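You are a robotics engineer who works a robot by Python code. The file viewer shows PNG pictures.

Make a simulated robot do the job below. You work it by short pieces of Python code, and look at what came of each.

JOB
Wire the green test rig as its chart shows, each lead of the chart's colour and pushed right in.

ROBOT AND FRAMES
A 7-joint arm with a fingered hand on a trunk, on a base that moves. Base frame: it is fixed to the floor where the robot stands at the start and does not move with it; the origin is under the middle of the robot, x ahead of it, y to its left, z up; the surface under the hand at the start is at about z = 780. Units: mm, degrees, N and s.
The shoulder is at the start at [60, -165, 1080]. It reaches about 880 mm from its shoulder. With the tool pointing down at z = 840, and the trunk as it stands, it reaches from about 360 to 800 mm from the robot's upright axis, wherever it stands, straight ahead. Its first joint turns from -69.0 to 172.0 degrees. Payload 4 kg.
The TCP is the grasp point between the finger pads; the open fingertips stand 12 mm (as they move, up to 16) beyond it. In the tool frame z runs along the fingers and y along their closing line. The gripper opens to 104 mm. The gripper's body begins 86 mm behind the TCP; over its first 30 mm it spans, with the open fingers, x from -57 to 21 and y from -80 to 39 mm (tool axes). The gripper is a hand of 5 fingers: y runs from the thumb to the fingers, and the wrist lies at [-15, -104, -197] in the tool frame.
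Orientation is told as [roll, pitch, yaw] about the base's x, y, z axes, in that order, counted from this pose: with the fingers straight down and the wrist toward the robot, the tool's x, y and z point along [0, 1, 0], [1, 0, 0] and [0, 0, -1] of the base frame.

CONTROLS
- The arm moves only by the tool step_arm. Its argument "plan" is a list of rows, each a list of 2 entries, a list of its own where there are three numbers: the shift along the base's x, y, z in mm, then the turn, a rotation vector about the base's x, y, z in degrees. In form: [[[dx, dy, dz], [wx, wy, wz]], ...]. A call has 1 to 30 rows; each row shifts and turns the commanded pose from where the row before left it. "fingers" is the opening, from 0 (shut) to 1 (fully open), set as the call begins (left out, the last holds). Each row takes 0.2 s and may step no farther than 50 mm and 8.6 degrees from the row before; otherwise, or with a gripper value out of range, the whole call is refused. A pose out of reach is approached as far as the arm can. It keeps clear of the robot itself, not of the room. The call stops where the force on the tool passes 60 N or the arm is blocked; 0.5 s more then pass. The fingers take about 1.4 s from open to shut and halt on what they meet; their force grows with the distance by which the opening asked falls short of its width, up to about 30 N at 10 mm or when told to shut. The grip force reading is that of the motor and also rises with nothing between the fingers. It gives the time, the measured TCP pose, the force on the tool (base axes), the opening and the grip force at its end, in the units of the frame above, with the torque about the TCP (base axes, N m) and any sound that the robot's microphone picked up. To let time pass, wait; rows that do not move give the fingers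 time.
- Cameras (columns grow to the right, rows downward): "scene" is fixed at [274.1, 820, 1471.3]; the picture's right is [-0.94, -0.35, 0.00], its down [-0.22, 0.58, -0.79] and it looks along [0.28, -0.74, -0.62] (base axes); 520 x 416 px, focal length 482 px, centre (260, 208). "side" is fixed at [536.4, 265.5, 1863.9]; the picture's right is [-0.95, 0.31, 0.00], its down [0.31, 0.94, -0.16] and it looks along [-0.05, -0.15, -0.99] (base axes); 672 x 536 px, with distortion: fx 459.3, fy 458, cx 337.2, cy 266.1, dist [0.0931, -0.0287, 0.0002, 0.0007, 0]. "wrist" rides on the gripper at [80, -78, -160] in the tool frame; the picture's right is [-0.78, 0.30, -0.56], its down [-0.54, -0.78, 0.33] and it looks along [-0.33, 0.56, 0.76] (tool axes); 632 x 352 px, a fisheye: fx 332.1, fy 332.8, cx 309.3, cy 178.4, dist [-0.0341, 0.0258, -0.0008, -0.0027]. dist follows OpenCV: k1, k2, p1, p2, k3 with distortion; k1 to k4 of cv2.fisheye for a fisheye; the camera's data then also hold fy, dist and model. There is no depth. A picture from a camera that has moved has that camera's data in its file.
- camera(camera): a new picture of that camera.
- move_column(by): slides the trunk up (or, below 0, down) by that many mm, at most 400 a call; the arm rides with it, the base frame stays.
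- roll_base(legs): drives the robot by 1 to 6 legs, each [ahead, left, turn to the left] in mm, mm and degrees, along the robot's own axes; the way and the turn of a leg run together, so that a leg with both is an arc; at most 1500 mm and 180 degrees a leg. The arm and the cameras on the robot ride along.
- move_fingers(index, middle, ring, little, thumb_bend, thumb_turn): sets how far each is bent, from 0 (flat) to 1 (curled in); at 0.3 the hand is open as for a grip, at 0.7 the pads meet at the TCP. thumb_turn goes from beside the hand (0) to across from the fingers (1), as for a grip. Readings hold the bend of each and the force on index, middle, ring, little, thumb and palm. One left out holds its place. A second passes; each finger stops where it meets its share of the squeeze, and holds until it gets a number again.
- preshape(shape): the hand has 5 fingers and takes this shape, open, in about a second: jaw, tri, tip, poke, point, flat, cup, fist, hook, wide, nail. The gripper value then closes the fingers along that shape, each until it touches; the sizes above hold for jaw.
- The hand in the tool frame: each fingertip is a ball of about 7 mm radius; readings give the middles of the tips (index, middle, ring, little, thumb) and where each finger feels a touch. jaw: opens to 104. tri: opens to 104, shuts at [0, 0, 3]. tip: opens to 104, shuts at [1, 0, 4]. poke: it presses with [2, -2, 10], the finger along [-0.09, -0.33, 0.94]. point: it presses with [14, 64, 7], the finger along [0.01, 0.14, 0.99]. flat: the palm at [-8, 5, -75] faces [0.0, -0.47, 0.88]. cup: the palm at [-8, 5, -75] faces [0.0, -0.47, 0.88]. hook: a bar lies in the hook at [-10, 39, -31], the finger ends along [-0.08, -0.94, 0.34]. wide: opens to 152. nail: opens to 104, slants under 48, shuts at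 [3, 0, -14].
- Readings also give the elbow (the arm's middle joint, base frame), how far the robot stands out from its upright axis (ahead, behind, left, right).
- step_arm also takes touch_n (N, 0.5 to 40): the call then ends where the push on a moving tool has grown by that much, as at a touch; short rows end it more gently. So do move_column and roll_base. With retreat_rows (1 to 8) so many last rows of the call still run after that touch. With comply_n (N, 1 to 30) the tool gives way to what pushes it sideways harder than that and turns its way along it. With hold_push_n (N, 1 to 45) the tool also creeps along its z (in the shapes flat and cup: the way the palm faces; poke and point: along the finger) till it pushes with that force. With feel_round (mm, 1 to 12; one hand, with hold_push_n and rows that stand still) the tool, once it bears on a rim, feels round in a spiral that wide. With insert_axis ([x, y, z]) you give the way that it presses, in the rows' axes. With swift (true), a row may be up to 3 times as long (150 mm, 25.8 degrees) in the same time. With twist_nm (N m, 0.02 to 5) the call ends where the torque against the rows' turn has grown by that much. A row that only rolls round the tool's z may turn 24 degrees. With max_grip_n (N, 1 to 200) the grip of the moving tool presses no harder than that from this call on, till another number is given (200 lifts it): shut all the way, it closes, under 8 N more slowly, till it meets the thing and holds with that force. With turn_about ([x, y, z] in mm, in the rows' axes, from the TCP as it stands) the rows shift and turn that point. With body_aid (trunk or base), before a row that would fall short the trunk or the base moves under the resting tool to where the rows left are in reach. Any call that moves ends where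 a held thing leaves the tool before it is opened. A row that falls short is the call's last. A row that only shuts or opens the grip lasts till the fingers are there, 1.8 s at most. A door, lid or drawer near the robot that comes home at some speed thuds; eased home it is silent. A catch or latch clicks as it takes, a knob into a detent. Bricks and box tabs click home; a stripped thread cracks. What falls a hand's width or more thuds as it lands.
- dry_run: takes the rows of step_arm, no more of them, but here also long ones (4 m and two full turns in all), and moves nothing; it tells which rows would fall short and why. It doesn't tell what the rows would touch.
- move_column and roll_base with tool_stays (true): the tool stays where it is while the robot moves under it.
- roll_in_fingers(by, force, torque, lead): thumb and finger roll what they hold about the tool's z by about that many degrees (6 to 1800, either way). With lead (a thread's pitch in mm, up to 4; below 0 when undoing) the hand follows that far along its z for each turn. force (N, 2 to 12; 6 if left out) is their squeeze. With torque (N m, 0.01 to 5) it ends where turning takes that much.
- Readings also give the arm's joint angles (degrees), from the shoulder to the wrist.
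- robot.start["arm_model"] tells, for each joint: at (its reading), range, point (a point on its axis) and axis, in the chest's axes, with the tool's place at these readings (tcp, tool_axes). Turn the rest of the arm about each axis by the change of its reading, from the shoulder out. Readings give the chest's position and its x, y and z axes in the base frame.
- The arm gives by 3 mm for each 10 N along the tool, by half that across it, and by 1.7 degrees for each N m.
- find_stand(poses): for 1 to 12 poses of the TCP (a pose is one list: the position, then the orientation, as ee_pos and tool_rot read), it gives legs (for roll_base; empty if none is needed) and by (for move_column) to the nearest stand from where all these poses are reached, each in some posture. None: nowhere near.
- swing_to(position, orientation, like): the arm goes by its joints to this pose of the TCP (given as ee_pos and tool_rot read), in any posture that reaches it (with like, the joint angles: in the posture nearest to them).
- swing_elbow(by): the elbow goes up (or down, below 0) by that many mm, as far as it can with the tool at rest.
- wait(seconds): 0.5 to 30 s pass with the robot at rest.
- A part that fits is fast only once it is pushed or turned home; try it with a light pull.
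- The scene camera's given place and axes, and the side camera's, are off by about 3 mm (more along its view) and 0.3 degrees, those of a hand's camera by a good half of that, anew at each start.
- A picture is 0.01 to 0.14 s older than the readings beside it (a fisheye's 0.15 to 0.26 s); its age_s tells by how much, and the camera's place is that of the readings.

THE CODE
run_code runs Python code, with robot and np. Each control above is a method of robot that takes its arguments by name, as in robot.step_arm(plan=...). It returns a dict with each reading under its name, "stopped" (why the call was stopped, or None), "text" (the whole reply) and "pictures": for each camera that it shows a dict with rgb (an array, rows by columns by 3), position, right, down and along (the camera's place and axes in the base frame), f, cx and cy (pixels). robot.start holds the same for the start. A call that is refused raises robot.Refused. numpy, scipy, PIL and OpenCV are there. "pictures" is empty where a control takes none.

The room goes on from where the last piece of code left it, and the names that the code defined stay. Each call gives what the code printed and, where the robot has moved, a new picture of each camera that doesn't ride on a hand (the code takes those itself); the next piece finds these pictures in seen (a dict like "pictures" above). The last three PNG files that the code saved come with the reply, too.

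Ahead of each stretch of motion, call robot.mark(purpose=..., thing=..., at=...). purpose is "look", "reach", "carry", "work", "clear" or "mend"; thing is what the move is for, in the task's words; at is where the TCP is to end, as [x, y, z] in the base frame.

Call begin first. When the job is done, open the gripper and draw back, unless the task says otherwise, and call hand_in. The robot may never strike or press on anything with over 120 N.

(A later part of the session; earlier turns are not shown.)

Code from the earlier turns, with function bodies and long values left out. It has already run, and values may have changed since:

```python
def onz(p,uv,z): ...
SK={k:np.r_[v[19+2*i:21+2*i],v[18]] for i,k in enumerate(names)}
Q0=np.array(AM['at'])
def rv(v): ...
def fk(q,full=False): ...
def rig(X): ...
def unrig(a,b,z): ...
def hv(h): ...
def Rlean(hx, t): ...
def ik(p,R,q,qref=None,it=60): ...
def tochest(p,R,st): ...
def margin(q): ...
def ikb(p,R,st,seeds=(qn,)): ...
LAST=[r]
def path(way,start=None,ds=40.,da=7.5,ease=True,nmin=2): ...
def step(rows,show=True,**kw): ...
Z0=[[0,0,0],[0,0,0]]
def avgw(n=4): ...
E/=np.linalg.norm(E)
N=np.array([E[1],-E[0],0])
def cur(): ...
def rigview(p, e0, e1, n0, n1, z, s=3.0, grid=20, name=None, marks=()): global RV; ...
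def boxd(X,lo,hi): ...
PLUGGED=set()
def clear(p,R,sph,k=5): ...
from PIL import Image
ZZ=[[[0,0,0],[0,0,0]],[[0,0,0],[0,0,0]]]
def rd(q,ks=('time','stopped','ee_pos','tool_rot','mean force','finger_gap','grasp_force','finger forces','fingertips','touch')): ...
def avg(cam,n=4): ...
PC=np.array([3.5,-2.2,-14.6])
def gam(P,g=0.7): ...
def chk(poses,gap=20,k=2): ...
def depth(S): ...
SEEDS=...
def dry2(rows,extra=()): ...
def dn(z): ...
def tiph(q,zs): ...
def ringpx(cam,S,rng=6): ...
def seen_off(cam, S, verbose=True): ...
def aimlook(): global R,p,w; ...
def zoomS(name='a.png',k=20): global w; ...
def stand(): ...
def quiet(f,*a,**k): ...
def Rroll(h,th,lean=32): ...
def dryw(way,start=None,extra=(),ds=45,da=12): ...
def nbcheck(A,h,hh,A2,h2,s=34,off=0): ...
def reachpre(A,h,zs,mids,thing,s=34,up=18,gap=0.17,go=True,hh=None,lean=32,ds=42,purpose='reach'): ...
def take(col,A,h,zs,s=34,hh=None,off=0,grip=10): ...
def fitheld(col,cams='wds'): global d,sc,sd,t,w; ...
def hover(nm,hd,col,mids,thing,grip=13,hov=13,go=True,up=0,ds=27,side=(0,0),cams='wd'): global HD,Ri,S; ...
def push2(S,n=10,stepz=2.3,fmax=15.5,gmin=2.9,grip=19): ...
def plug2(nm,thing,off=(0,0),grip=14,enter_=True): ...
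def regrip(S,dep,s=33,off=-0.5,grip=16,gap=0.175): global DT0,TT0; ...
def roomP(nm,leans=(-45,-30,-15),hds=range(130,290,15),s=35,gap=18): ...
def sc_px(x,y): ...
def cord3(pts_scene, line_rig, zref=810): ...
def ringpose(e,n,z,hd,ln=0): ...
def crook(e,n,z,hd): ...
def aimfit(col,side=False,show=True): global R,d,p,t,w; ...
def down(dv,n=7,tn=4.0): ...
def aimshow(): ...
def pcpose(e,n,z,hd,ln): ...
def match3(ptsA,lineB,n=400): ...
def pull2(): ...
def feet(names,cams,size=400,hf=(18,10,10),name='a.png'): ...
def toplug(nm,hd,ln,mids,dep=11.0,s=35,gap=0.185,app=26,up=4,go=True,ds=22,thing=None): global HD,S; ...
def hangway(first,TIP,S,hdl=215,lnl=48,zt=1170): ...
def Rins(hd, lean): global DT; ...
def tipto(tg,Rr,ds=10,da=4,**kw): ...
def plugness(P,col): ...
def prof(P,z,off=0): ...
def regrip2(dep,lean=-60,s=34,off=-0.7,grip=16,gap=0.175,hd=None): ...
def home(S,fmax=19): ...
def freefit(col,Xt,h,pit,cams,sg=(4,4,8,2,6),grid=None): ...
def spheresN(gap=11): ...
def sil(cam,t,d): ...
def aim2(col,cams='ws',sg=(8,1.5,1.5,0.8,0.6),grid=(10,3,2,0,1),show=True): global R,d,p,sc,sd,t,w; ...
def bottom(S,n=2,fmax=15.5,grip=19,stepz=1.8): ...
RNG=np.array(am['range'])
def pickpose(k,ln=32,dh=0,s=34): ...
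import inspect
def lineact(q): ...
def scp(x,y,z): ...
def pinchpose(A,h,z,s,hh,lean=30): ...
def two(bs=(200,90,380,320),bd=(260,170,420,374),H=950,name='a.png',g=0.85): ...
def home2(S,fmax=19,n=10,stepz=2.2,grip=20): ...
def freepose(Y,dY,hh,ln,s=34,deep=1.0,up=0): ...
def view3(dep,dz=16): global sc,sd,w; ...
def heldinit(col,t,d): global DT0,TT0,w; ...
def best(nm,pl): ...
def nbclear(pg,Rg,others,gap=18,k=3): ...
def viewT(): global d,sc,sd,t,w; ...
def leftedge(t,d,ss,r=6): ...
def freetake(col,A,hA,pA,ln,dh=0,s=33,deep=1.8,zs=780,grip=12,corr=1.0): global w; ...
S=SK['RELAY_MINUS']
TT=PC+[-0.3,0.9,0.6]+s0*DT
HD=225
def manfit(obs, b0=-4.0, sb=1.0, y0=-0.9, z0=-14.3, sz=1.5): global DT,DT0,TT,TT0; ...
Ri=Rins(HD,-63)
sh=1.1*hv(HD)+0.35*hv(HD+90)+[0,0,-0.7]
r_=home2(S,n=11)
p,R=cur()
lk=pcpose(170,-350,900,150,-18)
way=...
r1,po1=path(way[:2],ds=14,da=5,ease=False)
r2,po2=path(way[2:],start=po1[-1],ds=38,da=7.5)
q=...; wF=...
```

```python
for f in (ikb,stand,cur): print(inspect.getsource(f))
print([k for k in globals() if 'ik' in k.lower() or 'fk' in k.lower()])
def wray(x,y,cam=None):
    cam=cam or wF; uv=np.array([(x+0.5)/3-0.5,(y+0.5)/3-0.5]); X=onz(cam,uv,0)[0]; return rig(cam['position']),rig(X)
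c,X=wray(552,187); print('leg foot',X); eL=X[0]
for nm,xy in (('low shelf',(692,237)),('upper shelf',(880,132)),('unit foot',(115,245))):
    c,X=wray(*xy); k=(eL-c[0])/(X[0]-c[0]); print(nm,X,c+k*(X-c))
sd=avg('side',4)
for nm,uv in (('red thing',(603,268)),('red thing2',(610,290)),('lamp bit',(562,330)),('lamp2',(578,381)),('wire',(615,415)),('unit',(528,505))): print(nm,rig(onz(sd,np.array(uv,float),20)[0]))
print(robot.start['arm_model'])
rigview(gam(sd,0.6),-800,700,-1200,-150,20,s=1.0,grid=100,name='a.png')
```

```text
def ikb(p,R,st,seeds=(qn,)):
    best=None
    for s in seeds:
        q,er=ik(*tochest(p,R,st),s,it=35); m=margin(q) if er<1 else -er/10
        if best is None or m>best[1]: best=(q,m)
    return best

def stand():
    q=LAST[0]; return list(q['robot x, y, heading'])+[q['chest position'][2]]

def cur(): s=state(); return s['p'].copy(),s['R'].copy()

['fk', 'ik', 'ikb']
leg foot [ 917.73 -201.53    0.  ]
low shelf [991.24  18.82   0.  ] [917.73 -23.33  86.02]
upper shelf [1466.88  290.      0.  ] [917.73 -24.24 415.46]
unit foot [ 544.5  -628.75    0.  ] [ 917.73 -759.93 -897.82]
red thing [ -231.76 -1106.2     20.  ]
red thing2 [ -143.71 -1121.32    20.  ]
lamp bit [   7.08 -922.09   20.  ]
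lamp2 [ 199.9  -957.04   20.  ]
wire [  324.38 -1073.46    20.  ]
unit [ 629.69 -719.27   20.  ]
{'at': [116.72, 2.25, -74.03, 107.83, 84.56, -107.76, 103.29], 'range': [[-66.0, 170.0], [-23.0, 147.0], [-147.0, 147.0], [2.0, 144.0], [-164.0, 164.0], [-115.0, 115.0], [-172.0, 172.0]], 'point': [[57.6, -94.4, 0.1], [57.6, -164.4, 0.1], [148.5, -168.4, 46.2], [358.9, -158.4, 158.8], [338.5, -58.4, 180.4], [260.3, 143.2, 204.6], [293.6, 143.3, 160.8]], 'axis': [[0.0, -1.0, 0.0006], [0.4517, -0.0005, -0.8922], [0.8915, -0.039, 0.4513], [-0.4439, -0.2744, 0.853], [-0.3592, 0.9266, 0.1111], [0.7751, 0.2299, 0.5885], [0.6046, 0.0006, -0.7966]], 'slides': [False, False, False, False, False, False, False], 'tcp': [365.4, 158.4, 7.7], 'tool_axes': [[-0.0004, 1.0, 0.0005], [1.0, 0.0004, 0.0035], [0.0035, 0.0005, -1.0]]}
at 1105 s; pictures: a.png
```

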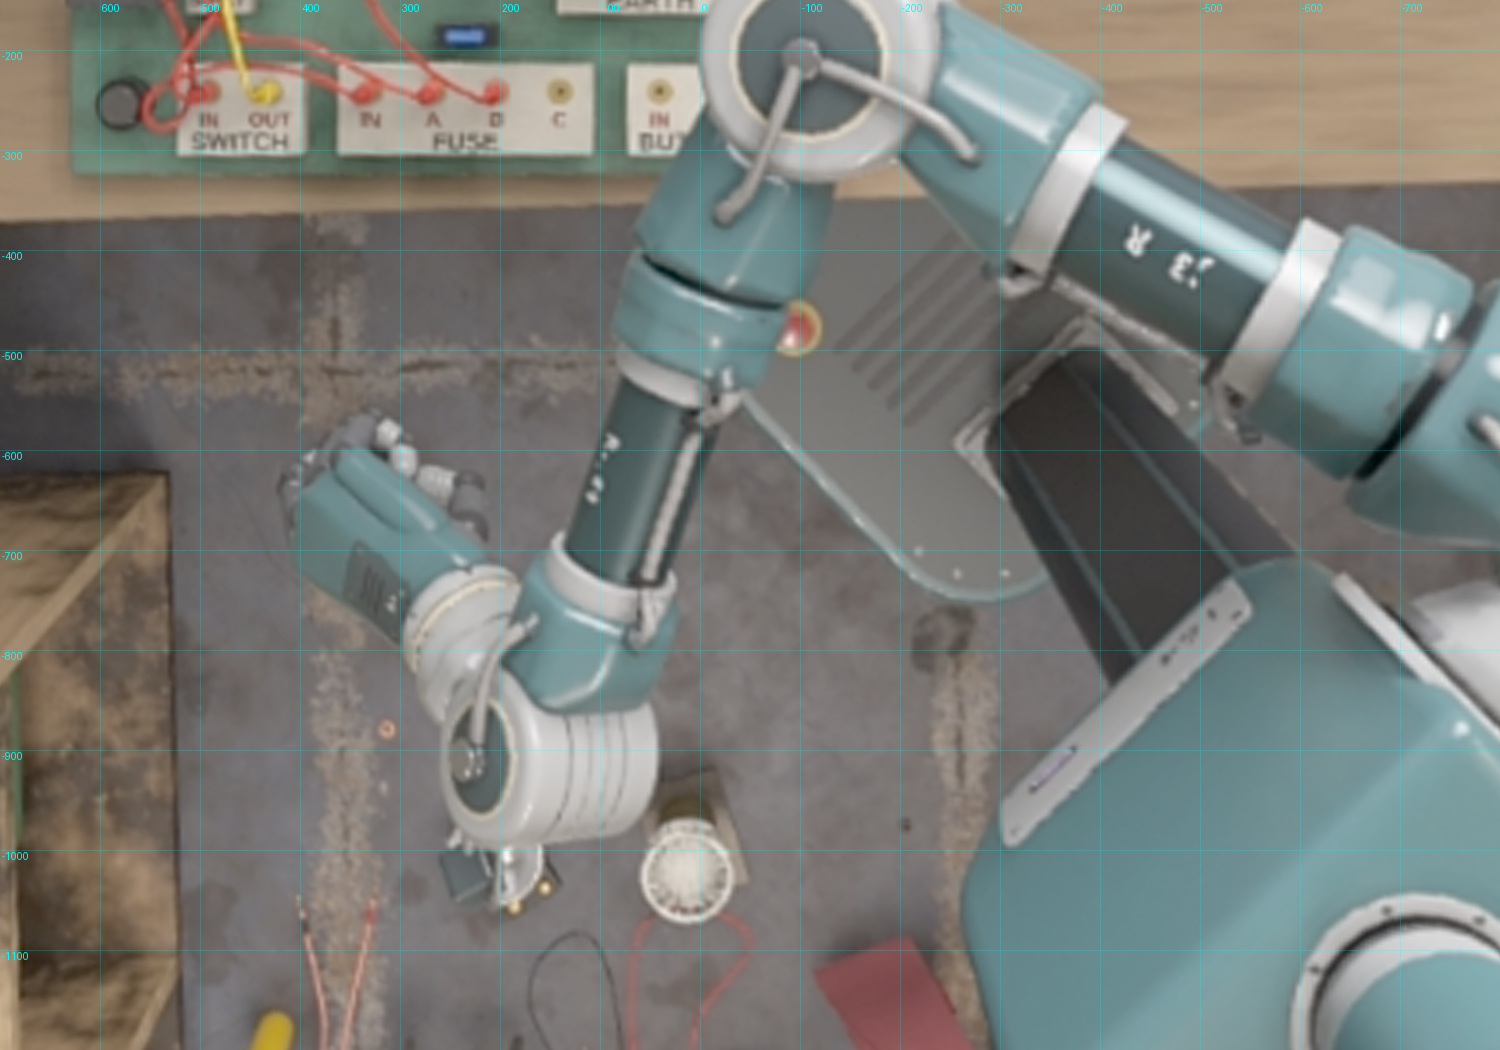

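```python
print(SEEDS)
P2=unrig(164,-271,5.9); h2=279
gp=pinchpose(P2,h2,8.5,34,h2-6,28)
for hd,e_,n_ in ((28.2,-20,-590),(28.2,-60,-580),(50,-70,-590),(50,-120,-580),(74,-120,-590),(74,-170,-580)):
    for zc in (520,600):
        st=list(unrig(e_,n_,0)[:2])+[hd,zc]; q_,m=ikb(gp[0],gp[1],st,SEEDS); print(hd,e_,n_,zc,np.round(q_),round(m,2))
```

```text
[array([  44.9,   -4.5, -113.9,   89.2,  -12.2,  -97.4,   48.4]), array([ 27. ,  76.3, -65.6,  66.5, 138. , -77.1, -86.3]), array([ 50.,  20., -40.,  80.,   0., -30.,  30.]), array([  65.4,   20.2, -100.8,   74.4,   68.3,    0.9,  -64.5])]
28.2 -20 -590 520 [  61.   12. -110.   59.  -72.   88.   80.] 27.19
28.2 -20 -590 600 [  50.    2. -105.   33.  -79.   88.   67.] 24.59
28.2 -60 -580 520 [  60.    4. -108.   48.  -72.   91.   78.] 23.96
28.2 -60 -580 600 [  47.  -15.  -84.    4.   80.  -93. -125.] -0.76
50 -70 -590 520 [  60.   32. -107.   65.  -66.   81.   82.] 33.61
50 -70 -590 600 [  52.   21. -108.   42.  -64.   81.   71.] 34.47
50 -120 -580 520 [  61.   23. -106.   52.  -64.   86.   79.] 29.12
50 -120 -580 600 [  47.    4.  -74.   11.   85.  -93. -120.] 9.26
74 -120 -590 520 [  57.   54. -108.   69.  -55.   74.   79.] 39.18
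74 -120 -590 600 [  46.   42. -102.   48.  -55.   75.   69.] 40.37
74 -170 -580 520 [  58.   46. -106.   58.  -53.   79.   77.] 36.07
74 -170 -580 600 [  47.   32. -100.   29.  -54.   83.   65.] 27.25
at 1105 s; pictures: none, as the robot has not moved
```

```python
import time
w=avgw(4); sc=avg('scene',4); sd=avg('side',4)
Image.fromarray(gam(sd,0.8)['rgb']).resize((1344,1072),Image.LANCZOS).save('a.png')
Image.fromarray(gam(w,0.8)['rgb']).resize((1264,704),Image.LANCZOS).save('b.png')
Image.fromarray(gam(sc,0.8)['rgb']).resize((1040,832),Image.LANCZOS).save('c.png')
print(RNG, Q0)
```

```text
[[ -66.  170.]
 [ -23.  147.]
 [-147.  147.]
 [   2.  144.]
 [-164.  164.]
 [-115.  115.]
 [-172.  172.]] [ 116.72    2.25  -74.03  107.83   84.56 -107.76  103.29]
at 1105 s; pictures: a.png, b.png, c.png
```

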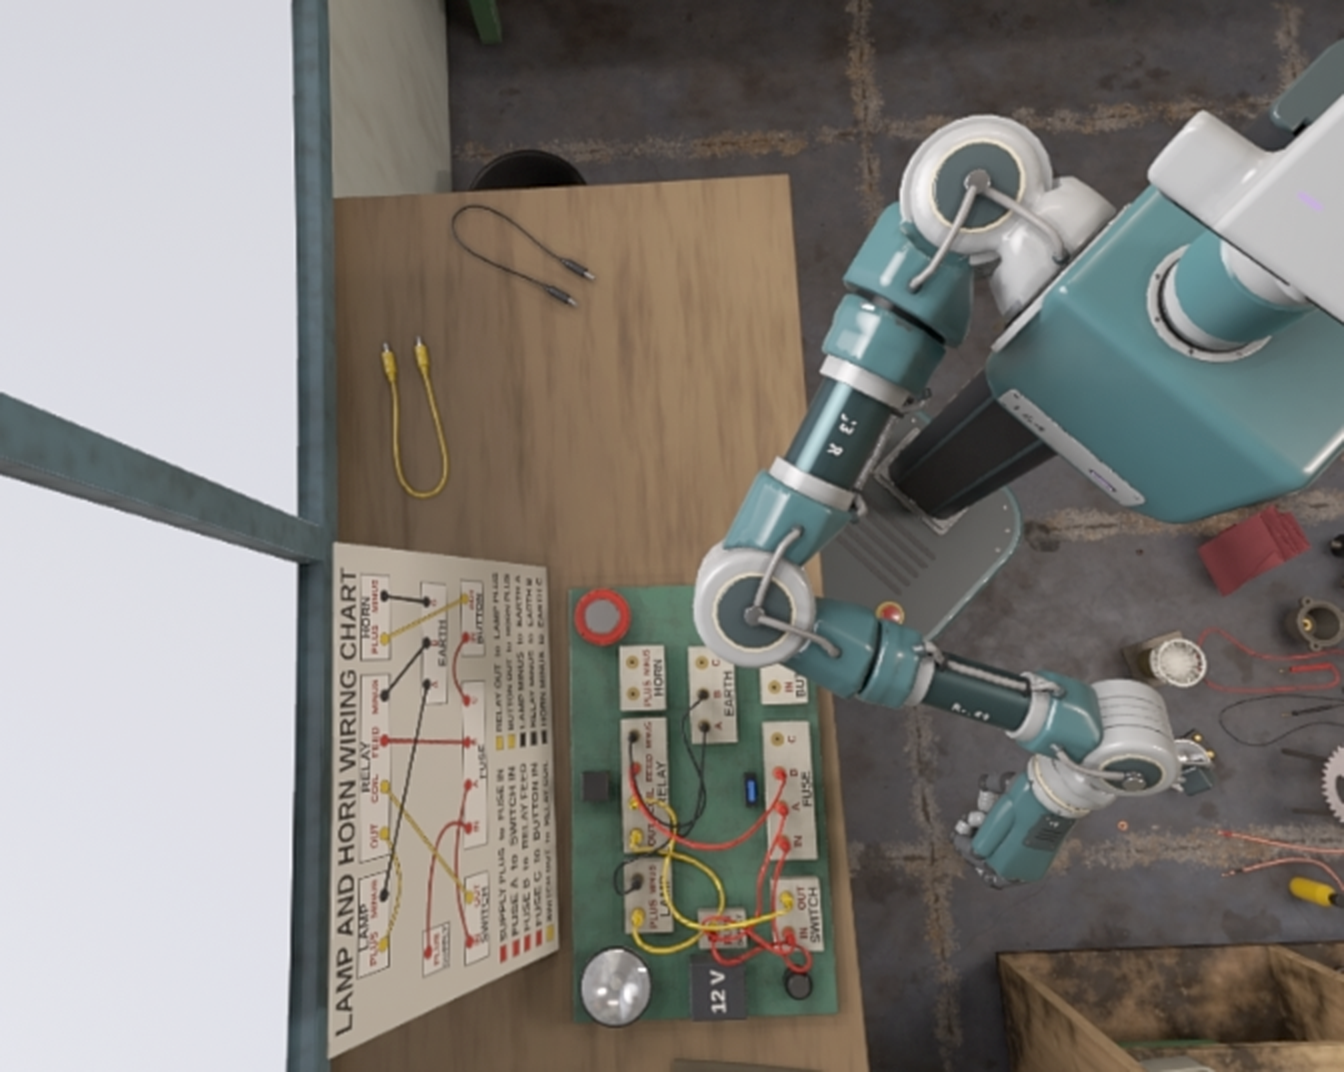

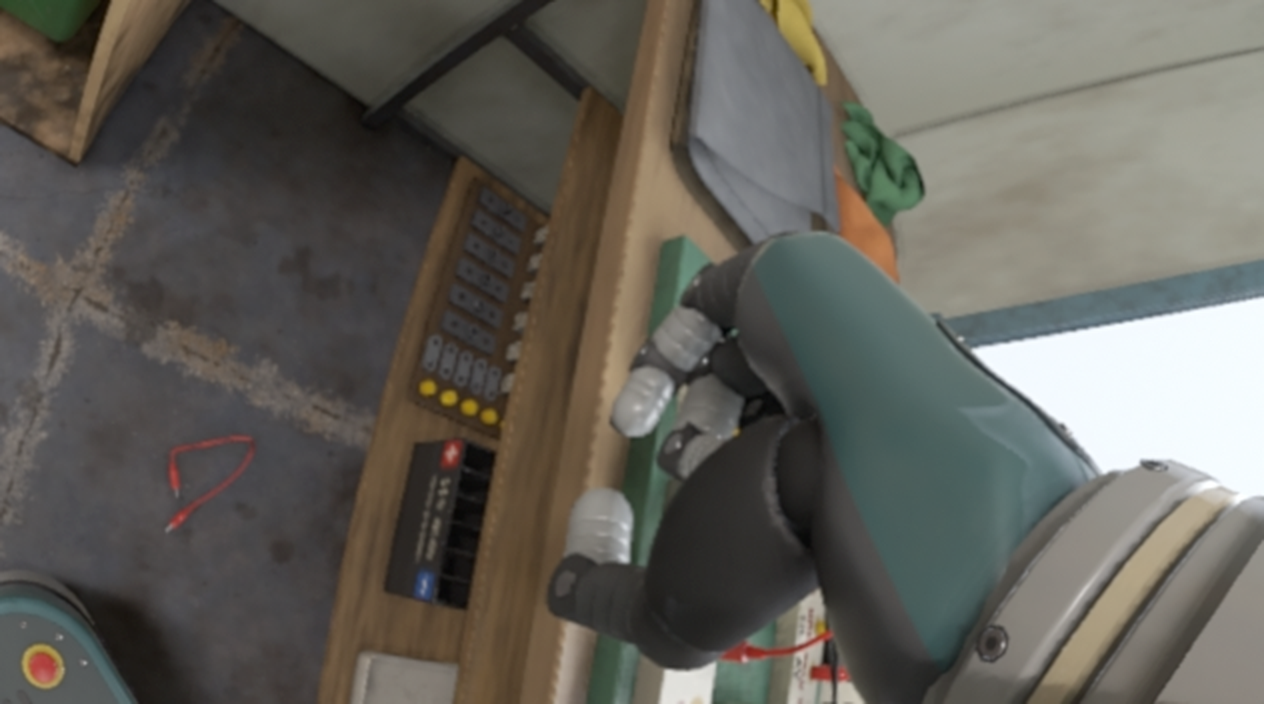

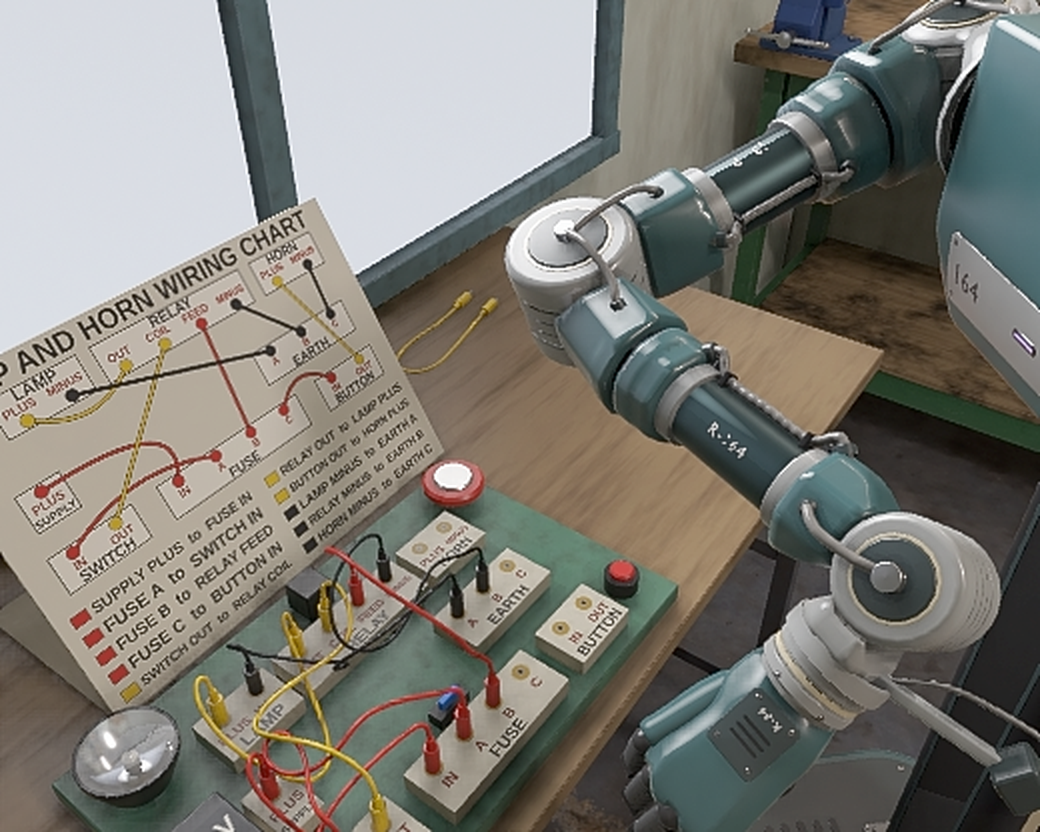

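```python
def world(q,st):
    p_,R_,pts,axs=fk(np.array(q,float),True); Rb=rv([0,0,st[2]]); c=np.array([st[0],st[1],st[3]])
    return Rb@p_+c,Rb@R_,pts@Rb.T+c
def armpts(q,st):
    p_,R_,pts=world(q,st); sh,el,wr=pts[1],pts[3],pts[5]; out=[]
    for u in np.linspace(0,1,6): out.append((sh+(el-sh)*u,65,'up'))
    for u in np.linspace(0,1,6): out.append((el+(wr-el)*u,55,'fore'))
    out.append((p_+R_@[-15,-60,-130],50,'hand')); out.append((p_+R_@[-15,0,-70],50,'hand')); out.append((p_+R_@[80,-78,-160],35,'cam')); out.append((p_+R_@[0,0,-15],20,'tip'))
    return out
def armclear(q,st):
    res={}
    for X,r,nm in armpts(q,st):
        Xr=rig(X); Xb=rv([0,0,st[2]]).T@(X-[st[0],st[1],0])
        for k,v in (('table',boxd(Xr,[-700,-228,740],[950,350,780])),('rig',boxd(Xr,[-87,-207,780],[372,72,900])),('shelf',boxd(Xr,[-700,-24,0],[950,350,450])),('base',boxd(Xb,[-240,-240,0],[240,240,300])),('col',boxd(Xb,[-130,-90,0],[90,90,st[3]]) if nm!='up' else 999),('unit',boxd(Xr,[535,-1500,0],[1200,-620,1200]))):
            if k not in res or v-r<res[k][0]: res[k]=(round(v-r),nm)
    return res
def worst(qs,sts):
    res={}
    for q_,s_ in zip(qs,sts):
        for k,v in armclear(q_,s_).items():
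            if k not in res or v[0]<res[k][0]: res[k]=v
    return res
qc=np.array(LAST[0]['joint angles']); s0=stand(); print(world(qc,s0)[0],LAST[0]['ee_pos'],world(qc,s0)[2][3],LAST[0]['elbow'])
B1=unrig(-120,-590,0); st1=[B1[0],B1[1],74,1220]; stL=[B1[0],B1[1],74,560]
qf,m=ikb(gp[0],gp[1],stL,[np.array([57,54,-108,69,-55,74,79.])]); print('final',qf,m,armclear(qf,stL),'elbow',rig(world(qf,stL)[2][3]),'wrist',rig(world(qf,stL)[2][5]))
for de,dn_,dz in ((40,-150,350),(40,-130,300),(30,-120,250),(60,-120,200),(0,-120,350)):
    pp=gp[0]+de*E+dn_*N+[0,0,dz]; qp,er=ik(*tochest(pp,gp[1],stL),qf); 
    print((de,dn_,dz),qp.round(),'m %.0f er %.1f'%(margin(qp),er))
    print('  swing',worst([qc+(qp-qc)*u for u in np.linspace(0,1,21)],[st1]*21))
    print('  trunk',worst([qp]*23,[st1[:3]+[z] for z in np.linspace(1220,560,23)]))
    print('  reach',worst([qp+(qf-qp)*u for u in np.linspace(0,1,21)],[stL]*21))
    P_=np.array([world(qc+(qp-qc)*u,st1)[0] for u in np.linspace(0,1,7)]); print('  tcp',rig(P_).round().tolist())
```

```text
[292.15 486.89 890.67] [295.4, 490.1, 890.3] [ 450.62  219.87 1106.23] [455.7, 221.1, 1102.5]
final [ 43.41  49.36 -89.03  59.96 -65.4   78.54  77.45] 36.464570242790586 {'table': (196, 'up'), 'rig': (241, 'up'), 'shelf': (93, 'up'), 'base': (74, 'hand'), 'col': (281, 'hand'), 'unit': (389, 'hand')} elbow [ 102.92 -181.68  388.97] wrist [ 325.17 -221.92  161.44]
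(40, -150, 350) [ 89.  58. -98. 105. -47.  87. 124.] m 28 er 0.0
  swing {'table': (297, 'tip'), 'rig': (217, 'up'), 'shelf': (682, 'tip'), 'base': (597, 'tip'), 'col': (133, 'fore'), 'unit': (135, 'hand')}
  trunk {'table': (-65, 'up'), 'rig': (-65, 'up'), 'shelf': (100, 'up'), 'base': (110, 'tip'), 'col': (254, 'tip'), 'unit': (246, 'fore')}
  reach {'table': (118, 'up'), 'rig': (158, 'up'), 'shelf': (78, 'up'), 'base': (74, 'hand'), 'col': (254, 'tip'), 'unit': (246, 'fore')}
  tcp [[234.0, -821.0, 893.0], [308.0, -866.0, 923.0], [344.0, -871.0, 982.0], [335.0, -829.0, 1025.0], [301.0, -740.0, 1030.0], [265.0, -605.0, 1011.0], [231.0, -435.0, 1004.0]]
(40, -130, 300) [ 81.  59. -96. 103. -52.  86. 119.] m 29 er 0.0
  swing {'table': (247, 'tip'), 'rig': (190, 'hand'), 'shelf': (630, 'tip'), 'base': (597, 'tip'), 'col': (133, 'fore'), 'unit': (130, 'hand')}
  trunk {'table': (-65, 'up'), 'rig': (-65, 'up'), 'shelf': (80, 'up'), 'base': (97, 'tip'), 'col': (259, 'tip'), 'unit': (262, 'fore')}
  reach {'table': (136, 'up'), 'rig': (179, 'up'), 'shelf': (72, 'up'), 'base': (74, 'hand'), 'col': (259, 'tip'), 'unit': (262, 'fore')}
  tcp [[234.0, -821.0, 893.0], [309.0, -865.0, 917.0], [348.0, -867.0, 968.0], [343.0, -823.0, 1002.0], [311.0, -731.0, 995.0], [272.0, -592.0, 965.0], [231.0, -415.0, 954.0]]
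(30, -120, 250) [ 72.  60. -93. 101. -57.  84. 115.] m 31 er 0.0
  swing {'table': (206, 'tip'), 'rig': (151, 'hand'), 'shelf': (585, 'tip'), 'base': (597, 'tip'), 'col': (133, 'fore'), 'unit': (130, 'hand')}
  trunk {'table': (-65, 'up'), 'rig': (-65, 'up'), 'shelf': (66, 'up'), 'base': (86, 'tip'), 'col': (253, 'tip'), 'unit': (276, 'fore')}
  reach {'table': (151, 'up'), 'rig': (194, 'up'), 'shelf': (65, 'up'), 'base': (74, 'hand'), 'col': (253, 'tip'), 'unit': (276, 'fore')}
  tcp [[234.0, -821.0, 893.0], [307.0, -864.0, 912.0], [348.0, -865.0, 955.0], [345.0, -819.0, 979.0], [312.0, -728.0, 962.0], [269.0, -587.0, 922.0], [221.0, -405.0, 904.0]]
(60, -120, 200) [ 68.  53. -93.  90. -59.  84. 109.] m 31 er 0.0
  swing {'table': (180, 'tip'), 'rig': (121, 'fore'), 'shelf': (547, 'tip'), 'base': (564, 'tip'), 'col': (133, 'fore'), 'unit': (115, 'hand')}
  trunk {'table': (-65, 'up'), 'rig': (-65, 'up'), 'shelf': (80, 'up'), 'base': (116, 'tip'), 'col': (281, 'tip'), 'unit': (261, 'fore')}
  reach {'table': (168, 'up'), 'rig': (212, 'up'), 'shelf': (80, 'up'), 'base': (74, 'hand'), 'col': (281, 'tip'), 'unit': (261, 'fore')}
  tcp [[234.0, -821.0, 893.0], [311.0, -869.0, 906.0], [359.0, -872.0, 939.0], [365.0, -829.0, 951.0], [340.0, -738.0, 923.0], [301.0, -594.0, 874.0], [251.0, -405.0, 854.0]]
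(0, -120, 350) [ 86.  66. -94. 113. -49.  88. 124.] m 27 er 0.0
  swing {'table': (278, 'tip'), 'rig': (204, 'up'), 'shelf': (665, 'tip'), 'base': (597, 'tip'), 'col': (133, 'fore'), 'unit': (140, 'hand')}
  trunk {'table': (-65, 'up'), 'rig': (-65, 'up'), 'shelf': (75, 'up'), 'base': (76, 'tip'), 'col': (225, 'tip'), 'unit': (293, 'fore')}
  reach {'table': (122, 'up'), 'rig': (164, 'up'), 'shelf': (62, 'up'), 'base': (74, 'hand'), 'col': (225, 'tip'), 'unit': (288, 'hand')}
  tcp [[234.0, -821.0, 893.0], [307.0, -860.0, 924.0], [341.0, -857.0, 986.0], [327.0, -808.0, 1033.0], [283.0, -714.0, 1037.0], [236.0, -576.0, 1014.0], [191.0, -405.0, 1004.0]]
at 1105 s; pictures: none, as the robot has not moved
```

```python
rng=np.random.default_rng(0)
def sols(p_,R_,st,n=14):
    out=[]
    for i in range(n):
        s=RNG[:,0]+(RNG[:,1]-RNG[:,0])*rng.uniform(0.2,0.8,7)
        q_,er=ik(*tochest(p_,R_,st),s,qref=s,it=30)
        if er<1 and margin(q_)>12: out.append(q_)
    return out
t0=time.time(); RES=[]
for hd in (0,15,28,45,60):
  for (e_,n_) in ((-120,-590),(-40,-600),(40,-620),(120,-620),(-200,-520)):
    B=unrig(e_,n_,0); st=[B[0],B[1],hd,540]
    pp=gp[0]-130*N+[0,0,250]
    best=None
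    for q_ in sols(gp[0],gp[1],st,16):
        qp,er=ik(*tochest(pp,gp[1],st),q_,qref=q_,it=30)
        if er>1: continue
        el=rig(world(qp,st)[2][3]); m=min(margin(q_),margin(qp)); sc_=min(m,(-290-el[1])/2+15)
        if best is None or sc_>best[0]: best=(sc_,m,el.round(),q_.round(),qp.round())
    if best: print(hd,e_,n_,'%.0f m %.0f'%best[:2],*best[2:])
print(time.time()-t0)
```

```text
0 120 -620 -25 m 9 [  38. -209.  411.] [  51.    3. -102.   59.  -96.  100.   71.] [ 68.   8. -94. 111. -70. 106. 117.]
15 40 -620 -38 m 20 [  87. -183.  544.] [  65.    1. -127.   53.  -63.   84.   70.] [  92.    7. -115.  104.  -50.   81.  106.]
15 120 -620 -50 m 23 [  74. -160.  463.] [  57.   19. -110.   72.  -84.   89.   77.] [  77.   23. -102.  120.  -65.   92.  118.]
28 -40 -600 -46 m 25 [  72. -168.  479.] [  58.    6. -109.   46.  -72.   90.   74.] [  80.   13. -101.   96.  -57.   90.  115.]
28 40 -620 -42 m 10 [  59. -176.  386.] [ 46.  22. -85.  65. -95.  98.  79.] [ 60.  26. -80. 112. -71. 105. 125.]
28 120 -620 -53 m 16 [  73. -154.  402.] [ 44.  35. -90.  80. -94.  93.  82.] [ 60.  38. -85. 127. -72.  99. 127.]
45 -120 -590 -38 m 10 [  53. -184.  396.] [ 50.  13. -80.  38. -90.  98.  74.] [ 62.  22. -74.  90. -71. 105. 123.]
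45 -40 -600 -40 m 5 [  62. -180.  346.] [  37.   27.  -65.   63.   80. -101.  -98.] [  48.   30.  -62.  108.  104. -110.  -49.]
45 40 -620 -45 m 7 [  68. -169.  353.] [ 29.  39. -63.  77.  80. -99. -97.] [  42.   43.  -60.  123.  105. -108.  -48.]
45 120 -620 -42 m 4 [  68. -176.  337.] [  13.   46.  -49.   89.   73. -101.  -98.] [  25.   50.  -47.  136.  101. -111.  -47.]
60 -120 -590 -53 m 18 [  74. -153.  416.] [ 45.  35. -78.  55. -81.  91.  81.] [ 61.  42. -73. 101. -67.  97. 125.]
60 -40 -600 -65 m 22 [  93. -131.  417.] [ 38.  47. -77.  73. -82.  86.  85.] [ 54.  53. -71. 117. -68.  93. 129.]
60 40 -620 -67 m 13 [  98. -127.  430.] [ 27.  57. -72.  85. -85.  82.  84.] [ 43.  65. -65. 131. -70.  91. 128.]
60 120 -620 -59 m 1 [  83. -143.  396.] [ -9.  55. -32.  94.  78. -92. -97.] [  0.  66. -26. 143. 101. -99. -50.]
60 -200 -520 -49 m 27 [ 103. -162.  543.] [  62.   13. -120.   32.  -43.   84.   73.] [  92.   22. -116.   82.  -38.   77.  109.]
13.091585397720337
at 1105 s; pictures: none, as the robot has not moved
```

```python
P1=unrig(110,-273,5.9); h1=221.5
gp1=pinchpose(P1,h1,8.5,34,h1-6,28)
t0=time.time()
for hd in (15,28,45,60,74):
  for (e_,n_) in ((-120,-590),(-40,-600),(-200,-560),(-280,-560)):
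    B=unrig(e_,n_,0); st=[B[0],B[1],hd,540]
    pp=gp1[0]-170*N+60*E+[0,0,280]
    best=None
    for q_ in sols(gp1[0],gp1[1],st,16):
        qp,er=ik(*tochest(pp,gp1[1],st),q_,qref=q_,it=30)
        if er>1: continue
        el=rig(world(qp,st)[2][3]); m=min(margin(q_),margin(qp)); sc_=min(m,(-290-el[1])/2+15)
        if best is None or sc_>best[0]: best=(sc_,m,el.round(),rig(world(q_,st)[2][3]).round(),q_.round(),qp.round())
    if best: print(hd,e_,n_,'%.0f m %.0f'%best[:2],*best[2:])
print(time.time()-t0, rig(gp1[0]+gp1[1]@[-15,-104,-197]))
```

```text
15 -120 -590 1 m 14 [ -75. -261.  307.] [ -94. -260.  297.] [ 42.   0. -54.  35.  78. -89. -79.] [  44.   -3.  -54.   92.   83. -101.  -20.]
15 -40 -600 4 m 4 [ -52. -292.  264.] [-100. -277.  261.] [ 31.  12. -44.  56.  70. -96. -77.] [  33.    3.  -45.  108.   81. -111.  -17.]
28 -120 -590 3 m 3 [ -52. -297.  264.] [-110. -262.  260.] [ 30.  12. -33.  52.  67. -94. -74.] [  33.    0.  -34.  101.   73. -112.  -18.]
28 -40 -600 1 m 1 [ -39. -290.  246.] [-108. -273.  246.] [  20.   21.  -28.   67. -111.   98.  106.] [  26.   10.  -32.  116. -100.  114.  166.]
28 -200 -560 1 m 13 [ -75. -261.  306.] [-106. -238.  297.] [ 42.   1. -43.  32.  73. -86. -76.] [  44.   -5.  -43.   84.   74. -102.  -20.]
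45 -120 -590 -9 m 11 [ -50. -243.  265.] [-126. -233.  255.] [ 17.  28. -23.  66.  76. -90. -69.] [  29.   20.  -26.  112.   81. -104.  -11.]
45 -40 -600 0 m 0 [ -28. -287.  233.] [-108. -278.  237.] [  3.  27.  -4.  77.  68. -99. -73.] [  15.   19.  -13.  126.   81. -115.  -11.]
45 -200 -560 -11 m 14 [ -61. -237.  285.] [-130. -214.  264.] [ 28.  20. -30.  54.  75. -87. -68.] [  38.   11.  -32.   97.   76. -101.  -14.]
45 -280 -560 -6 m 13 [ -82. -249.  327.] [ -85. -239.  331.] [ 49.   6. -35.  15.  76. -82. -82.] [ 48.   4. -36.  76.  75. -97. -22.]
60 -120 -590 -31 m 19 [ -52. -198.  284.] [-130. -209.  272.] [  1.  38.  -9.  74.  85. -85. -68.] [ 17.  37. -14. 121.  87. -96.  -8.]
60 -40 -600 -48 m 10 [ -60. -165.  326.] [-118. -204.  301.] [-14.  45.  -5.  82.  91. -80. -72.] [  1.  51.  -6. 134.  95. -86. -10.]
60 -200 -560 -29 m 18 [ -53. -202.  285.] [-137. -191.  265.] [ 14.  33. -18.  65.  82. -83. -65.] [ 30.  27. -22. 107.  81. -97.  -9.]
60 -280 -560 -43 m 4 [ -15. -173.  636.] [ -46. -161.  406.] [  66.   32. -132.   43.   -2.   58.   88.] [ 111.   28. -143.   89.   -1.   40.  120.]
74 -120 -590 1 m 5 [ -36. -261.  243.] [-113. -265.  244.] [-14.  27.  25.  78.  72. -96. -72.] [   1.   28.   16.  128.   83. -110.  -10.]
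74 -40 -600 -49 m 5 [ -71. -163.  358.] [-107. -211.  317.] [-34.  40.  16.  84.  94. -79. -75.] [-32.  52.  27. 139.  98. -81. -14.]
74 -200 -560 -10 m 9 [ -42. -239.  255.] [-133. -220.  249.] [ -3.  30.  11.  71.  75. -90. -66.] [  15.   27.    3.  115.   78. -106.   -9.]
74 -280 -560 -50 m 33 [ -67. -160.  349.] [-126. -171.  303.] [ 17.  43. -25.  54.  99. -75. -68.] [ 34.  46. -27.  98.  93. -82. -12.]
13.911894798278809 [ 155.35 -111.14  161.22]
at 1105 s; pictures: none, as the robot has not moved
```

```python
def cont(way,q0,st,start,pol='mid'):
    poses=path(way,start=start,ds=25,da=5,ease=False)[1]; q_=np.array(q0,float); qs=[]; em=0
    for p_,R_ in poses:
        q_,er=ik(*tochest(p_,R_,st),q_,qref=(None if pol=='mid' else q_),it=10 if pol=='mid' else 6); qs.append(q_); em=max(em,er)
    return np.array(qs),em
for hd,(e_,n_) in ((74,(-120,-590)),(62,(-100,-590))):
  B=unrig(e_,n_,0); stL=[B[0],B[1],hd,560]
  qf,m=ikb(gp[0],gp[1],stL,[np.array([57,54,-108,69,-55,74,79.])]); print('\nstand',hd,'final',qf.round(),round(m),'elbow',rig(world(qf,stL)[2][3]).round())
  qp,er=ik(*tochest(gp[0]+[0,0,110],gp[1],stL),qf); print(' pre',qp.round(),'swing low',worst([qc+(qp-qc)*u for u in np.linspace(0,1,31)],[stL]*31))
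  print('  tcp',rig(np.array([world(qc+(qp-qc)*u,stL)[0] for u in np.linspace(0,1,7)])).round().tolist())
  for T in (pcpose(280,-480,380,215,40),pcpose(300,-520,400,230,40),pcpose(300,-560,420,240,40),pcpose(260,-500,400,200,45)):
    for pol in ('mid','min'):
        qs,em=cont([(gp[0]+[0,0,100],gp[1]),T],qf,stL,gp,pol)
        print('  T',rig(T[0]).round(),pol,'er %.1f'%em,'m %.0f'%min(margin(x) for x in qs),qs[-1].round(),'elbow',rig(world(qs[-1],stL)[2][3]).round(),'up',worst([qs[-1]]*23,[stL[:3]+[z] for z in np.linspace(1220,560,23)])['table'])
```

```text
stand 74 final [ 43.  49. -89.  60. -65.  79.  77.] 36 elbow [ 103. -182.  389.]
 pre [ 51.  63. -87.  82. -66.  83.  90.] swing low {'table': (172, 'up'), 'rig': (217, 'up'), 'shelf': (44, 'up'), 'base': (29, 'hand'), 'col': (133, 'fore'), 'unit': (89, 'hand')}
  tcp [[234.0, -821.0, 233.0], [322.0, -855.0, 229.0], [385.0, -836.0, 237.0], [400.0, -771.0, 222.0], [367.0, -660.0, 169.0], [294.0, -493.0, 110.0], [191.0, -285.0, 104.0]]
  T [ 276. -486.  367.] mid er 0.0 m 2 [ 77.  70. -83. 113. -51.  56. 170.] elbow [  73. -114.  531.] up (-65, 'up')
  T [ 276. -486.  367.] min er 0.0 m 1 [ 71.  70. -77. 113. -53.  57. 171.] elbow [  71. -115.  520.] up (-65, 'up')
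  T [ 295. -525.  387.] mid er 0.0 m 11 [ 86.  56. -90. 102. -44.  65. 161.] elbow [ 145. -156.  546.] up (-65, 'up')
  T [ 295. -525.  387.] min er 0.0 m 6 [ 76.  56. -77. 102. -50.  69. 166.] elbow [ 143. -158.  514.] up (-65, 'up')
  T [ 294. -564.  407.] mid er 0.0 m 15 [ 92.  47. -95.  97. -38.  69. 157.] elbow [ 187. -194.  568.] up (-65, 'up')
  T [ 294. -564.  407.] min er 0.0 m 8 [ 79.  46. -77.  97. -48.  75. 164.] elbow [ 186. -196.  517.] up (-65, 'up')
  T [ 257. -508.  387.] mid er 49.4 m 0 [ 90.  77. -99. 125. -53.  39. 172.] elbow [  38. -100.  558.] up (-65, 'up')
  T [ 257. -508.  387.] min er 58.3 m 0 [ 79.  77. -87. 125. -56.  42. 172.] elbow [  36. -100.  544.] up (-65, 'up')

stand 62 final [ 49.  38. -93.  57. -70.  82.  79.] 33 elbow [  89. -185.  375.]
 pre [ 59.  50. -94.  80. -68.  86.  91.] swing low {'table': (176, 'up'), 'rig': (220, 'up'), 'shelf': (44, 'up'), 'base': (29, 'hand'), 'col': (133, 'fore'), 'unit': (60, 'hand')}
  tcp [[294.0, -742.0, 233.0], [383.0, -773.0, 235.0], [434.0, -763.0, 250.0], [432.0, -715.0, 237.0], [383.0, -623.0, 183.0], [300.0, -475.0, 119.0], [191.0, -285.0, 104.0]]
  T [ 276. -486.  367.] mid er 0.0 m 5 [ 88.  55. -96. 110. -47.  53. 167.] elbow [  76. -113.  549.] up (-65, 'up')
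  T [ 276. -486.  367.] min er 1.0 m 0 [ 76.  55. -82. 110. -54.  58. 172.] elbow [  71. -114.  513.] up (-65, 'up')
  T [ 295. -525.  387.] mid er 0.0 m 15 [ 93.  41. -99.  99. -38.  62. 157.] elbow [ 145. -159.  570.] up (-65, 'up')
  T [ 295. -525.  387.] min er 0.0 m 7 [ 79.  41. -81.  99. -50.  70. 165.] elbow [ 141. -160.  514.] up (-65, 'up')
  T [ 294. -564.  407.] mid er 0.0 m 20 [  97.   31. -101.   94.  -32.   67.  152.] elbow [ 184. -200.  592.] up (-65, 'up')
  T [ 294. -564.  407.] min er 0.0 m 9 [ 82.  32. -81.  94. -48.  75. 163.] elbow [ 182. -199.  522.] up (-65, 'up')
  T [ 257. -508.  387.] mid er 9.3 m 0 [ 108.   59. -120.  122.  -39.   32.  172.] elbow [  49. -105.  609.] up (-65, 'up')
  T [ 257. -508.  387.] min er 44.9 m 0 [  94.   61. -103.  122.  -50.   37.  172.] elbow [ 42. -98. 569.] up (-65, 'up')
at 1105 s; pictures: none, as the robot has not moved
```

```python
B=unrig(-120,-590,0); stL=[B[0],B[1],74,560]; st0=s0[:3]+[1222]
qf,m=ikb(gp[0],gp[1],stL,[np.array([57,54,-108,69,-55,74,79.])])
def tost(P,sa,sb):
    p_,R_=tochest(P[0],P[1],sa); Rb=rv([0,0,sb[2]]); return Rb@p_+[sb[0],sb[1],sb[3]],Rb@R_
for (e_,n_,z_,hd_,ln_) in ((300,-700,450,280,35),(300,-720,520,280,35),(280,-740,520,290,35),(320,-700,520,300,35),(300,-720,520,265,35),(300,-720,520,280,15),(260,-760,500,270,30)):
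    T=pcpose(e_,n_,z_,hd_,ln_)
    qs,em=cont([(gp[0]+[0,0,100],gp[1]),(gp[0]+70*E-130*N+[0,0,330],gp[1]),T],qf,stL,gp,'mid')
    print((e_,n_,z_,hd_,ln_),'er %.1f'%em,'m %.0f'%min(margin(x) for x in qs),qs[-1].round(),'elbow',rig(world(qs[-1],stL)[2][3]).round(),'up',worst([qs[-1]]*23,[stL[:3]+[z] for z in np.linspace(1220,560,23)]))
    T2=tost(T,stL,st0); L_=pcpose(-165,-50,1136,215,48)
    ins=(SK['BUTTON_IN']+[0,0,3]-Rlean(215,-62)@(PC+34*np.array([0.88,0,0.47])),Rlean(215,-62))
    q2,em=cont([L_],qs[-1],st0,T2,'mid'); print('     at stand',rig(T2[0]).round(),'-> landing er %.1f m %.0f'%(em,min(margin(x) for x in q2)),q2[-1].round())
    q3,em=cont([pcpose(-60,-120,980,215,10),ins],q2[-1],st0,L_,'mid'); print('     -> insert er %.1f m %.0f'%(em,min(margin(x) for x in q3)),q3[-1].round(),'min|j6| %.0f'%np.abs(q3[:,5]).min())
```

```text
(300, -700, 450, 280, 35) er 0.0 m 21 [ 100.    8. -102.   69.  -28.   90.  132.] elbow [ 273. -397.  616.] up {'table': (104, 'up'), 'rig': (125, 'up'), 'shelf': (344, 'up'), 'base': (195, 'up'), 'col': (270, 'fore'), 'unit': (27, 'fore')}
     at stand [ 120. -217. 1098.] -> landing er 0.0 m 13 [ 108.   64. -110.  100.  -27.  102.  138.]
     -> insert er 0.0 m 7 [ -10.   32.  -33.  127. -154.   31.  102.] min|j6| 31
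(300, -720, 520, 280, 35) er 0.0 m 21 [ 107.    4. -102.   63.  -21.   94.  134.] elbow [ 264. -422.  659.] up {'table': (129, 'up'), 'rig': (150, 'up'), 'shelf': (352, 'up'), 'base': (195, 'up'), 'col': (265, 'fore'), 'unit': (27, 'fore')}
     at stand [ 135. -231. 1168.] -> landing er 0.0 m 13 [ 109.   64. -111.  100.  -27.  102.  138.]
     -> insert er 0.0 m 7 [ -10.   32.  -33.  127. -154.   31.  102.] min|j6| 31
(280, -740, 520, 290, 35) er 0.0 m 16 [ 108.   -2. -102.   60.  -20.   99.  129.] elbow [ 262. -460.  659.] up {'table': (133, 'up'), 'rig': (154, 'up'), 'shelf': (352, 'up'), 'base': (195, 'up'), 'col': (256, 'fore'), 'unit': (43, 'fore')}
     at stand [ 134. -259. 1168.] -> landing er 0.0 m 14 [ 109.   64. -111.  100.  -27.  101.  138.]
     -> insert er 0.0 m 7 [ -10.   32.  -33.  127. -154.   31.  102.] min|j6| 31
(320, -700, 520, 300, 35) er 0.0 m 1 [ 106.   -5. -104.   48.  -23.  114.  117.] elbow [ 263. -478.  651.] up {'table': (133, 'up'), 'rig': (154, 'up'), 'shelf': (352, 'up'), 'base': (195, 'up'), 'col': (252, 'fore'), 'unit': (3, 'fore')}
     at stand [ 133. -201. 1168.] -> landing er 0.0 m 1 [ 110.   63. -112.  100.  -27.  101.  138.]
     -> insert er 0.0 m 7 [ -10.   32.  -33.  127. -154.   31.  102.] min|j6| 31
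(300, -720, 520, 265, 35) er 0.0 m 22 [ 109.   12. -103.   73.  -20.   80.  144.] elbow [ 258. -378.  669.] up {'table': (85, 'up'), 'rig': (106, 'up'), 'shelf': (347, 'up'), 'base': (195, 'up'), 'col': (276, 'fore'), 'unit': (42, 'fore')}
     at stand [ 136. -232. 1168.] -> landing er 0.0 m 13 [ 109.   64. -111.  100.  -27.  102.  138.]
     -> insert er 0.0 m 7 [ -10.   32.  -33.  127. -154.   31.  102.] min|j6| 31
(300, -720, 520, 280, 15) er 0.0 m 22 [110.  12. -97.  79. -33.  79. 131.] elbow [ 255. -374.  674.] up {'table': (81, 'up'), 'rig': (102, 'up'), 'shelf': (346, 'up'), 'base': (195, 'up'), 'col': (277, 'fore'), 'unit': (76, 'fore')}
     at stand [ 139. -230. 1167.] -> landing er 0.0 m 13 [ 108.   64. -110.  100.  -27.  102.  138.]
     -> insert er 0.0 m 7 [ -10.   32.  -33.  127. -154.   31.  102.] min|j6| 31
(260, -760, 500, 270, 30) er 0.0 m 22 [ 110.    8. -103.   79.  -22.   72.  143.] elbow [ 259. -402.  674.] up {'table': (109, 'up'), 'rig': (130, 'up'), 'shelf': (352, 'up'), 'base': (195, 'up'), 'col': (270, 'fore'), 'unit': (88, 'fore')}
     at stand [ 137. -288. 1148.] -> landing er 0.0 m 13 [ 109.   64. -111.  100.  -27.  102.  138.]
     -> insert er 0.0 m 7 [ -10.   32.  -33.  127. -154.   31.  102.] min|j6| 31
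at 1105 s; pictures: none, as the robot has not moved
```

```python
Pc=tost(cur(),s0,stL); print('start low',rig(Pc[0]).round(),'wrist',rig(world(qc,stL)[2][5]).round(),'cam',rig(Pc[0]+Pc[1]@[80,-78,-160]).round())
print('trunk',worst([qc]*23,[stL[:3]+[z] for z in np.linspace(1220,560,23)]))
for mids in ([pcpose(270,-640,260,230,0),pcpose(250,-420,220,260,20)],[pcpose(260,-560,240,250,10)],[pcpose(290,-600,200,245,15)]):
  for pol in ('mid','min'):
    qs,em=cont(mids+[(gp[0]+[0,0,110],gp[1]),gp],qc,stL,Pc,pol)
    print(pol,'er %.1f'%em,'m %.0f'%min(margin(x) for x in qs),qs[-1].round(),'min|j6| %.0f'%np.abs(qs[:,5]).min(),'max step',np.abs(np.diff(qs,axis=0)).max(0).round(),worst(qs,[stL]*len(qs)))
qf=qs[-1]; print(qs[::4].round())
for (e_,n_,z_,hd_,ln_) in ((260,-760,500,270,30),(240,-760,450,265,30),(240,-780,480,260,35),(240,-760,420,270,20)):
    T=pcpose(e_,n_,z_,hd_,ln_)
    qs,em=cont([(gp[0]+[0,0,100],gp[1]),(gp[0]+70*E-130*N+[0,0,330],gp[1]),T],qf,stL,gp,'mid')
    print((e_,n_,z_,hd_,ln_),'er %.1f'%em,'m %.0f'%min(margin(x) for x in qs),qs[-1].round(),'elbow',rig(world(qs[-1],stL)[2][3]).round(),'up',worst([qs[-1]]*23,[stL[:3]+[z] for z in np.linspace(1220,560,23)]))
    T2=tost(T,stL,st0); L_=pcpose(-165,-50,1136,215,48)
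    ins=(SK['BUTTON_IN']+[0,0,3]-Rlean(215,-62)@(PC+34*np.array([0.88,0,0.47])),Rlean(215,-62))
    q2,em=cont([L_],qs[-1],st0,T2,'mid'); print('     at stand',rig(T2[0]).round(),'-> landing er %.1f m %.0f'%(em,min(margin(x) for x in q2)),q2[-1].round())
    q3,em=cont([pcpose(-60,-120,980,215,10),ins],q2[-1],st0,L_,'mid'); print('     -> insert er %.1f m %.0f'%(em,min(margin(x) for x in q3)),q3[-1].round(),'min|j6| %.0f'%np.abs(q3[:,5]).min())
```

```text
start low [ 239. -821.  231.] wrist [ 120. -803.  425.] cam [ 106. -885.  359.]
trunk {'table': (133, 'up'), 'rig': (154, 'up'), 'shelf': (352, 'up'), 'base': (29, 'hand'), 'col': (133, 'fore'), 'unit': (241, 'up')}
mid er 0.0 m 12 [  38.   49.  -78.   60.  108.  -82. -101.] min|j6| 44 max step [ 3.  7.  3.  7. 10.  7. 13.] {'table': (157, 'up'), 'rig': (201, 'up'), 'shelf': (35, 'up'), 'base': (32, 'hand'), 'col': (137, 'fore'), 'unit': (191, 'hand')}
min er 0.0 m 13 [  55.   48. -111.   60.  129.  -72. -107.] min|j6| 37 max step [ 3.  7.  3.  7. 12.  8. 15.] {'table': (132, 'up'), 'rig': (172, 'up'), 'shelf': (50, 'up'), 'base': (32, 'hand'), 'col': (137, 'fore'), 'unit': (191, 'hand')}
mid er 0.0 m 12 [  37.   49.  -77.   60.  107.  -83. -101.] min|j6| 45 max step [ 2.  6.  3.  7. 10.  6. 13.] {'table': (163, 'up'), 'rig': (207, 'up'), 'shelf': (32, 'up'), 'base': (32, 'hand'), 'col': (137, 'cam'), 'unit': (202, 'hand')}
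min er 0.0 m 13 [  55.   48. -111.   60.  129.  -72. -107.] min|j6| 37 max step [ 3.  6.  2.  7. 12.  7. 16.] {'table': (139, 'up'), 'rig': (181, 'up'), 'shelf': (48, 'up'), 'base': (32, 'hand'), 'col': (137, 'cam'), 'unit': (202, 'hand')}
mid er 0.0 m 12 [  36.   49.  -75.   60.  106.  -83. -101.] min|j6| 44 max step [ 2.  5.  3.  7. 11.  6. 13.] {'table': (173, 'up'), 'rig': (218, 'up'), 'shelf': (38, 'up'), 'base': (31, 'cam'), 'col': (138, 'fore'), 'unit': (164, 'hand')}
min er 0.0 m 13 [  52.   49. -106.   60.  125.  -73. -106.] min|j6| 35 max step [ 3.  5.  3.  7. 13.  7. 16.] {'table': (157, 'up'), 'rig': (199, 'up'), 'shelf': (45, 'up'), 'base': (31, 'cam'), 'col': (138, 'fore'), 'unit': (164, 'hand')}
[[  71.  -10. -101.  103.   31.  -97.   76.]
 [  72.   11. -100.  115.   35.  -75.   63.]
 [  75.   29. -103.  115.   52.  -48.   37.]
 [  78.   38. -107.  105.   98.  -36.  -17.]
 [  73.   47. -102.   98.  116.  -50.  -48.]
 [  70.   58. -102.   96.  122.  -62.  -67.]
 [  67.   64. -103.   90.  123.  -72.  -83.]
 [  64.   62. -105.   82.  122.  -78.  -93.]
 [  55.   52. -106.   67.  124.  -74. -102.]]
(260, -760, 500, 270, 30) er 0.0 m 18 [ 87.   6. -70.  80. 125. -88. -18.] elbow [ 278. -409.  548.] up {'table': (116, 'up'), 'rig': (137, 'up'), 'shelf': (333, 'up'), 'base': (189, 'up'), 'col': (266, 'fore'), 'unit': (88, 'fore')}
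     at stand [ 137. -288. 1148.] -> landing er 0.0 m 5 [  74.   63.  -65.  100.  144. -110.  -27.]
     -> insert er 0.0 m 5 [ 13.  48. -62. 126. -10. -27. -25.] min|j6| 27
(240, -760, 450, 265, 30) er 0.0 m 18 [ 81.  10. -72.  89. 119. -80. -12.] elbow [ 273. -386.  513.] up {'table': (93, 'up'), 'rig': (114, 'up'), 'shelf': (302, 'up'), 'base': (168, 'up'), 'col': (262, 'cam'), 'unit': (115, 'fore')}
     at stand [ 124. -303. 1098.] -> landing er 0.0 m 5 [  73.   63.  -64.  100.  144. -110.  -27.]
     -> insert er 0.0 m 5 [ 13.  48. -62. 126. -10. -27. -25.] min|j6| 27
(240, -780, 480, 260, 35) er 0.0 m 18 [ 82.   7. -69.  86. 121. -80.  -5.] elbow [ 276. -402.  519.] up {'table': (109, 'up'), 'rig': (130, 'up'), 'shelf': (319, 'up'), 'base': (171, 'up'), 'col': (266, 'fore'), 'unit': (110, 'fore')}
     at stand [ 137. -318. 1128.] -> landing er 0.0 m 4 [  71.   63.  -62.  100.  143. -111.  -26.]
     -> insert er 0.0 m 4 [ 12.  48. -62. 126. -10. -27. -26.] min|j6| 27
(240, -760, 420, 270, 20) er 0.0 m 18 [ 81.  11. -75.  93. 113. -77. -19.] elbow [ 273. -381.  512.] up {'table': (88, 'up'), 'rig': (109, 'up'), 'shelf': (297, 'up'), 'base': (152, 'tip'), 'col': (236, 'cam'), 'unit': (135, 'fore')}
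     at stand [ 126. -301. 1067.] -> landing er 0.0 m 5 [  74.   63.  -66.  100.  144. -110.  -28.]
     -> insert er 0.0 m 5 [ 13.  48. -63. 126. -11. -27. -25.] min|j6| 27
at 1105 s; pictures: none, as the robot has not moved
```

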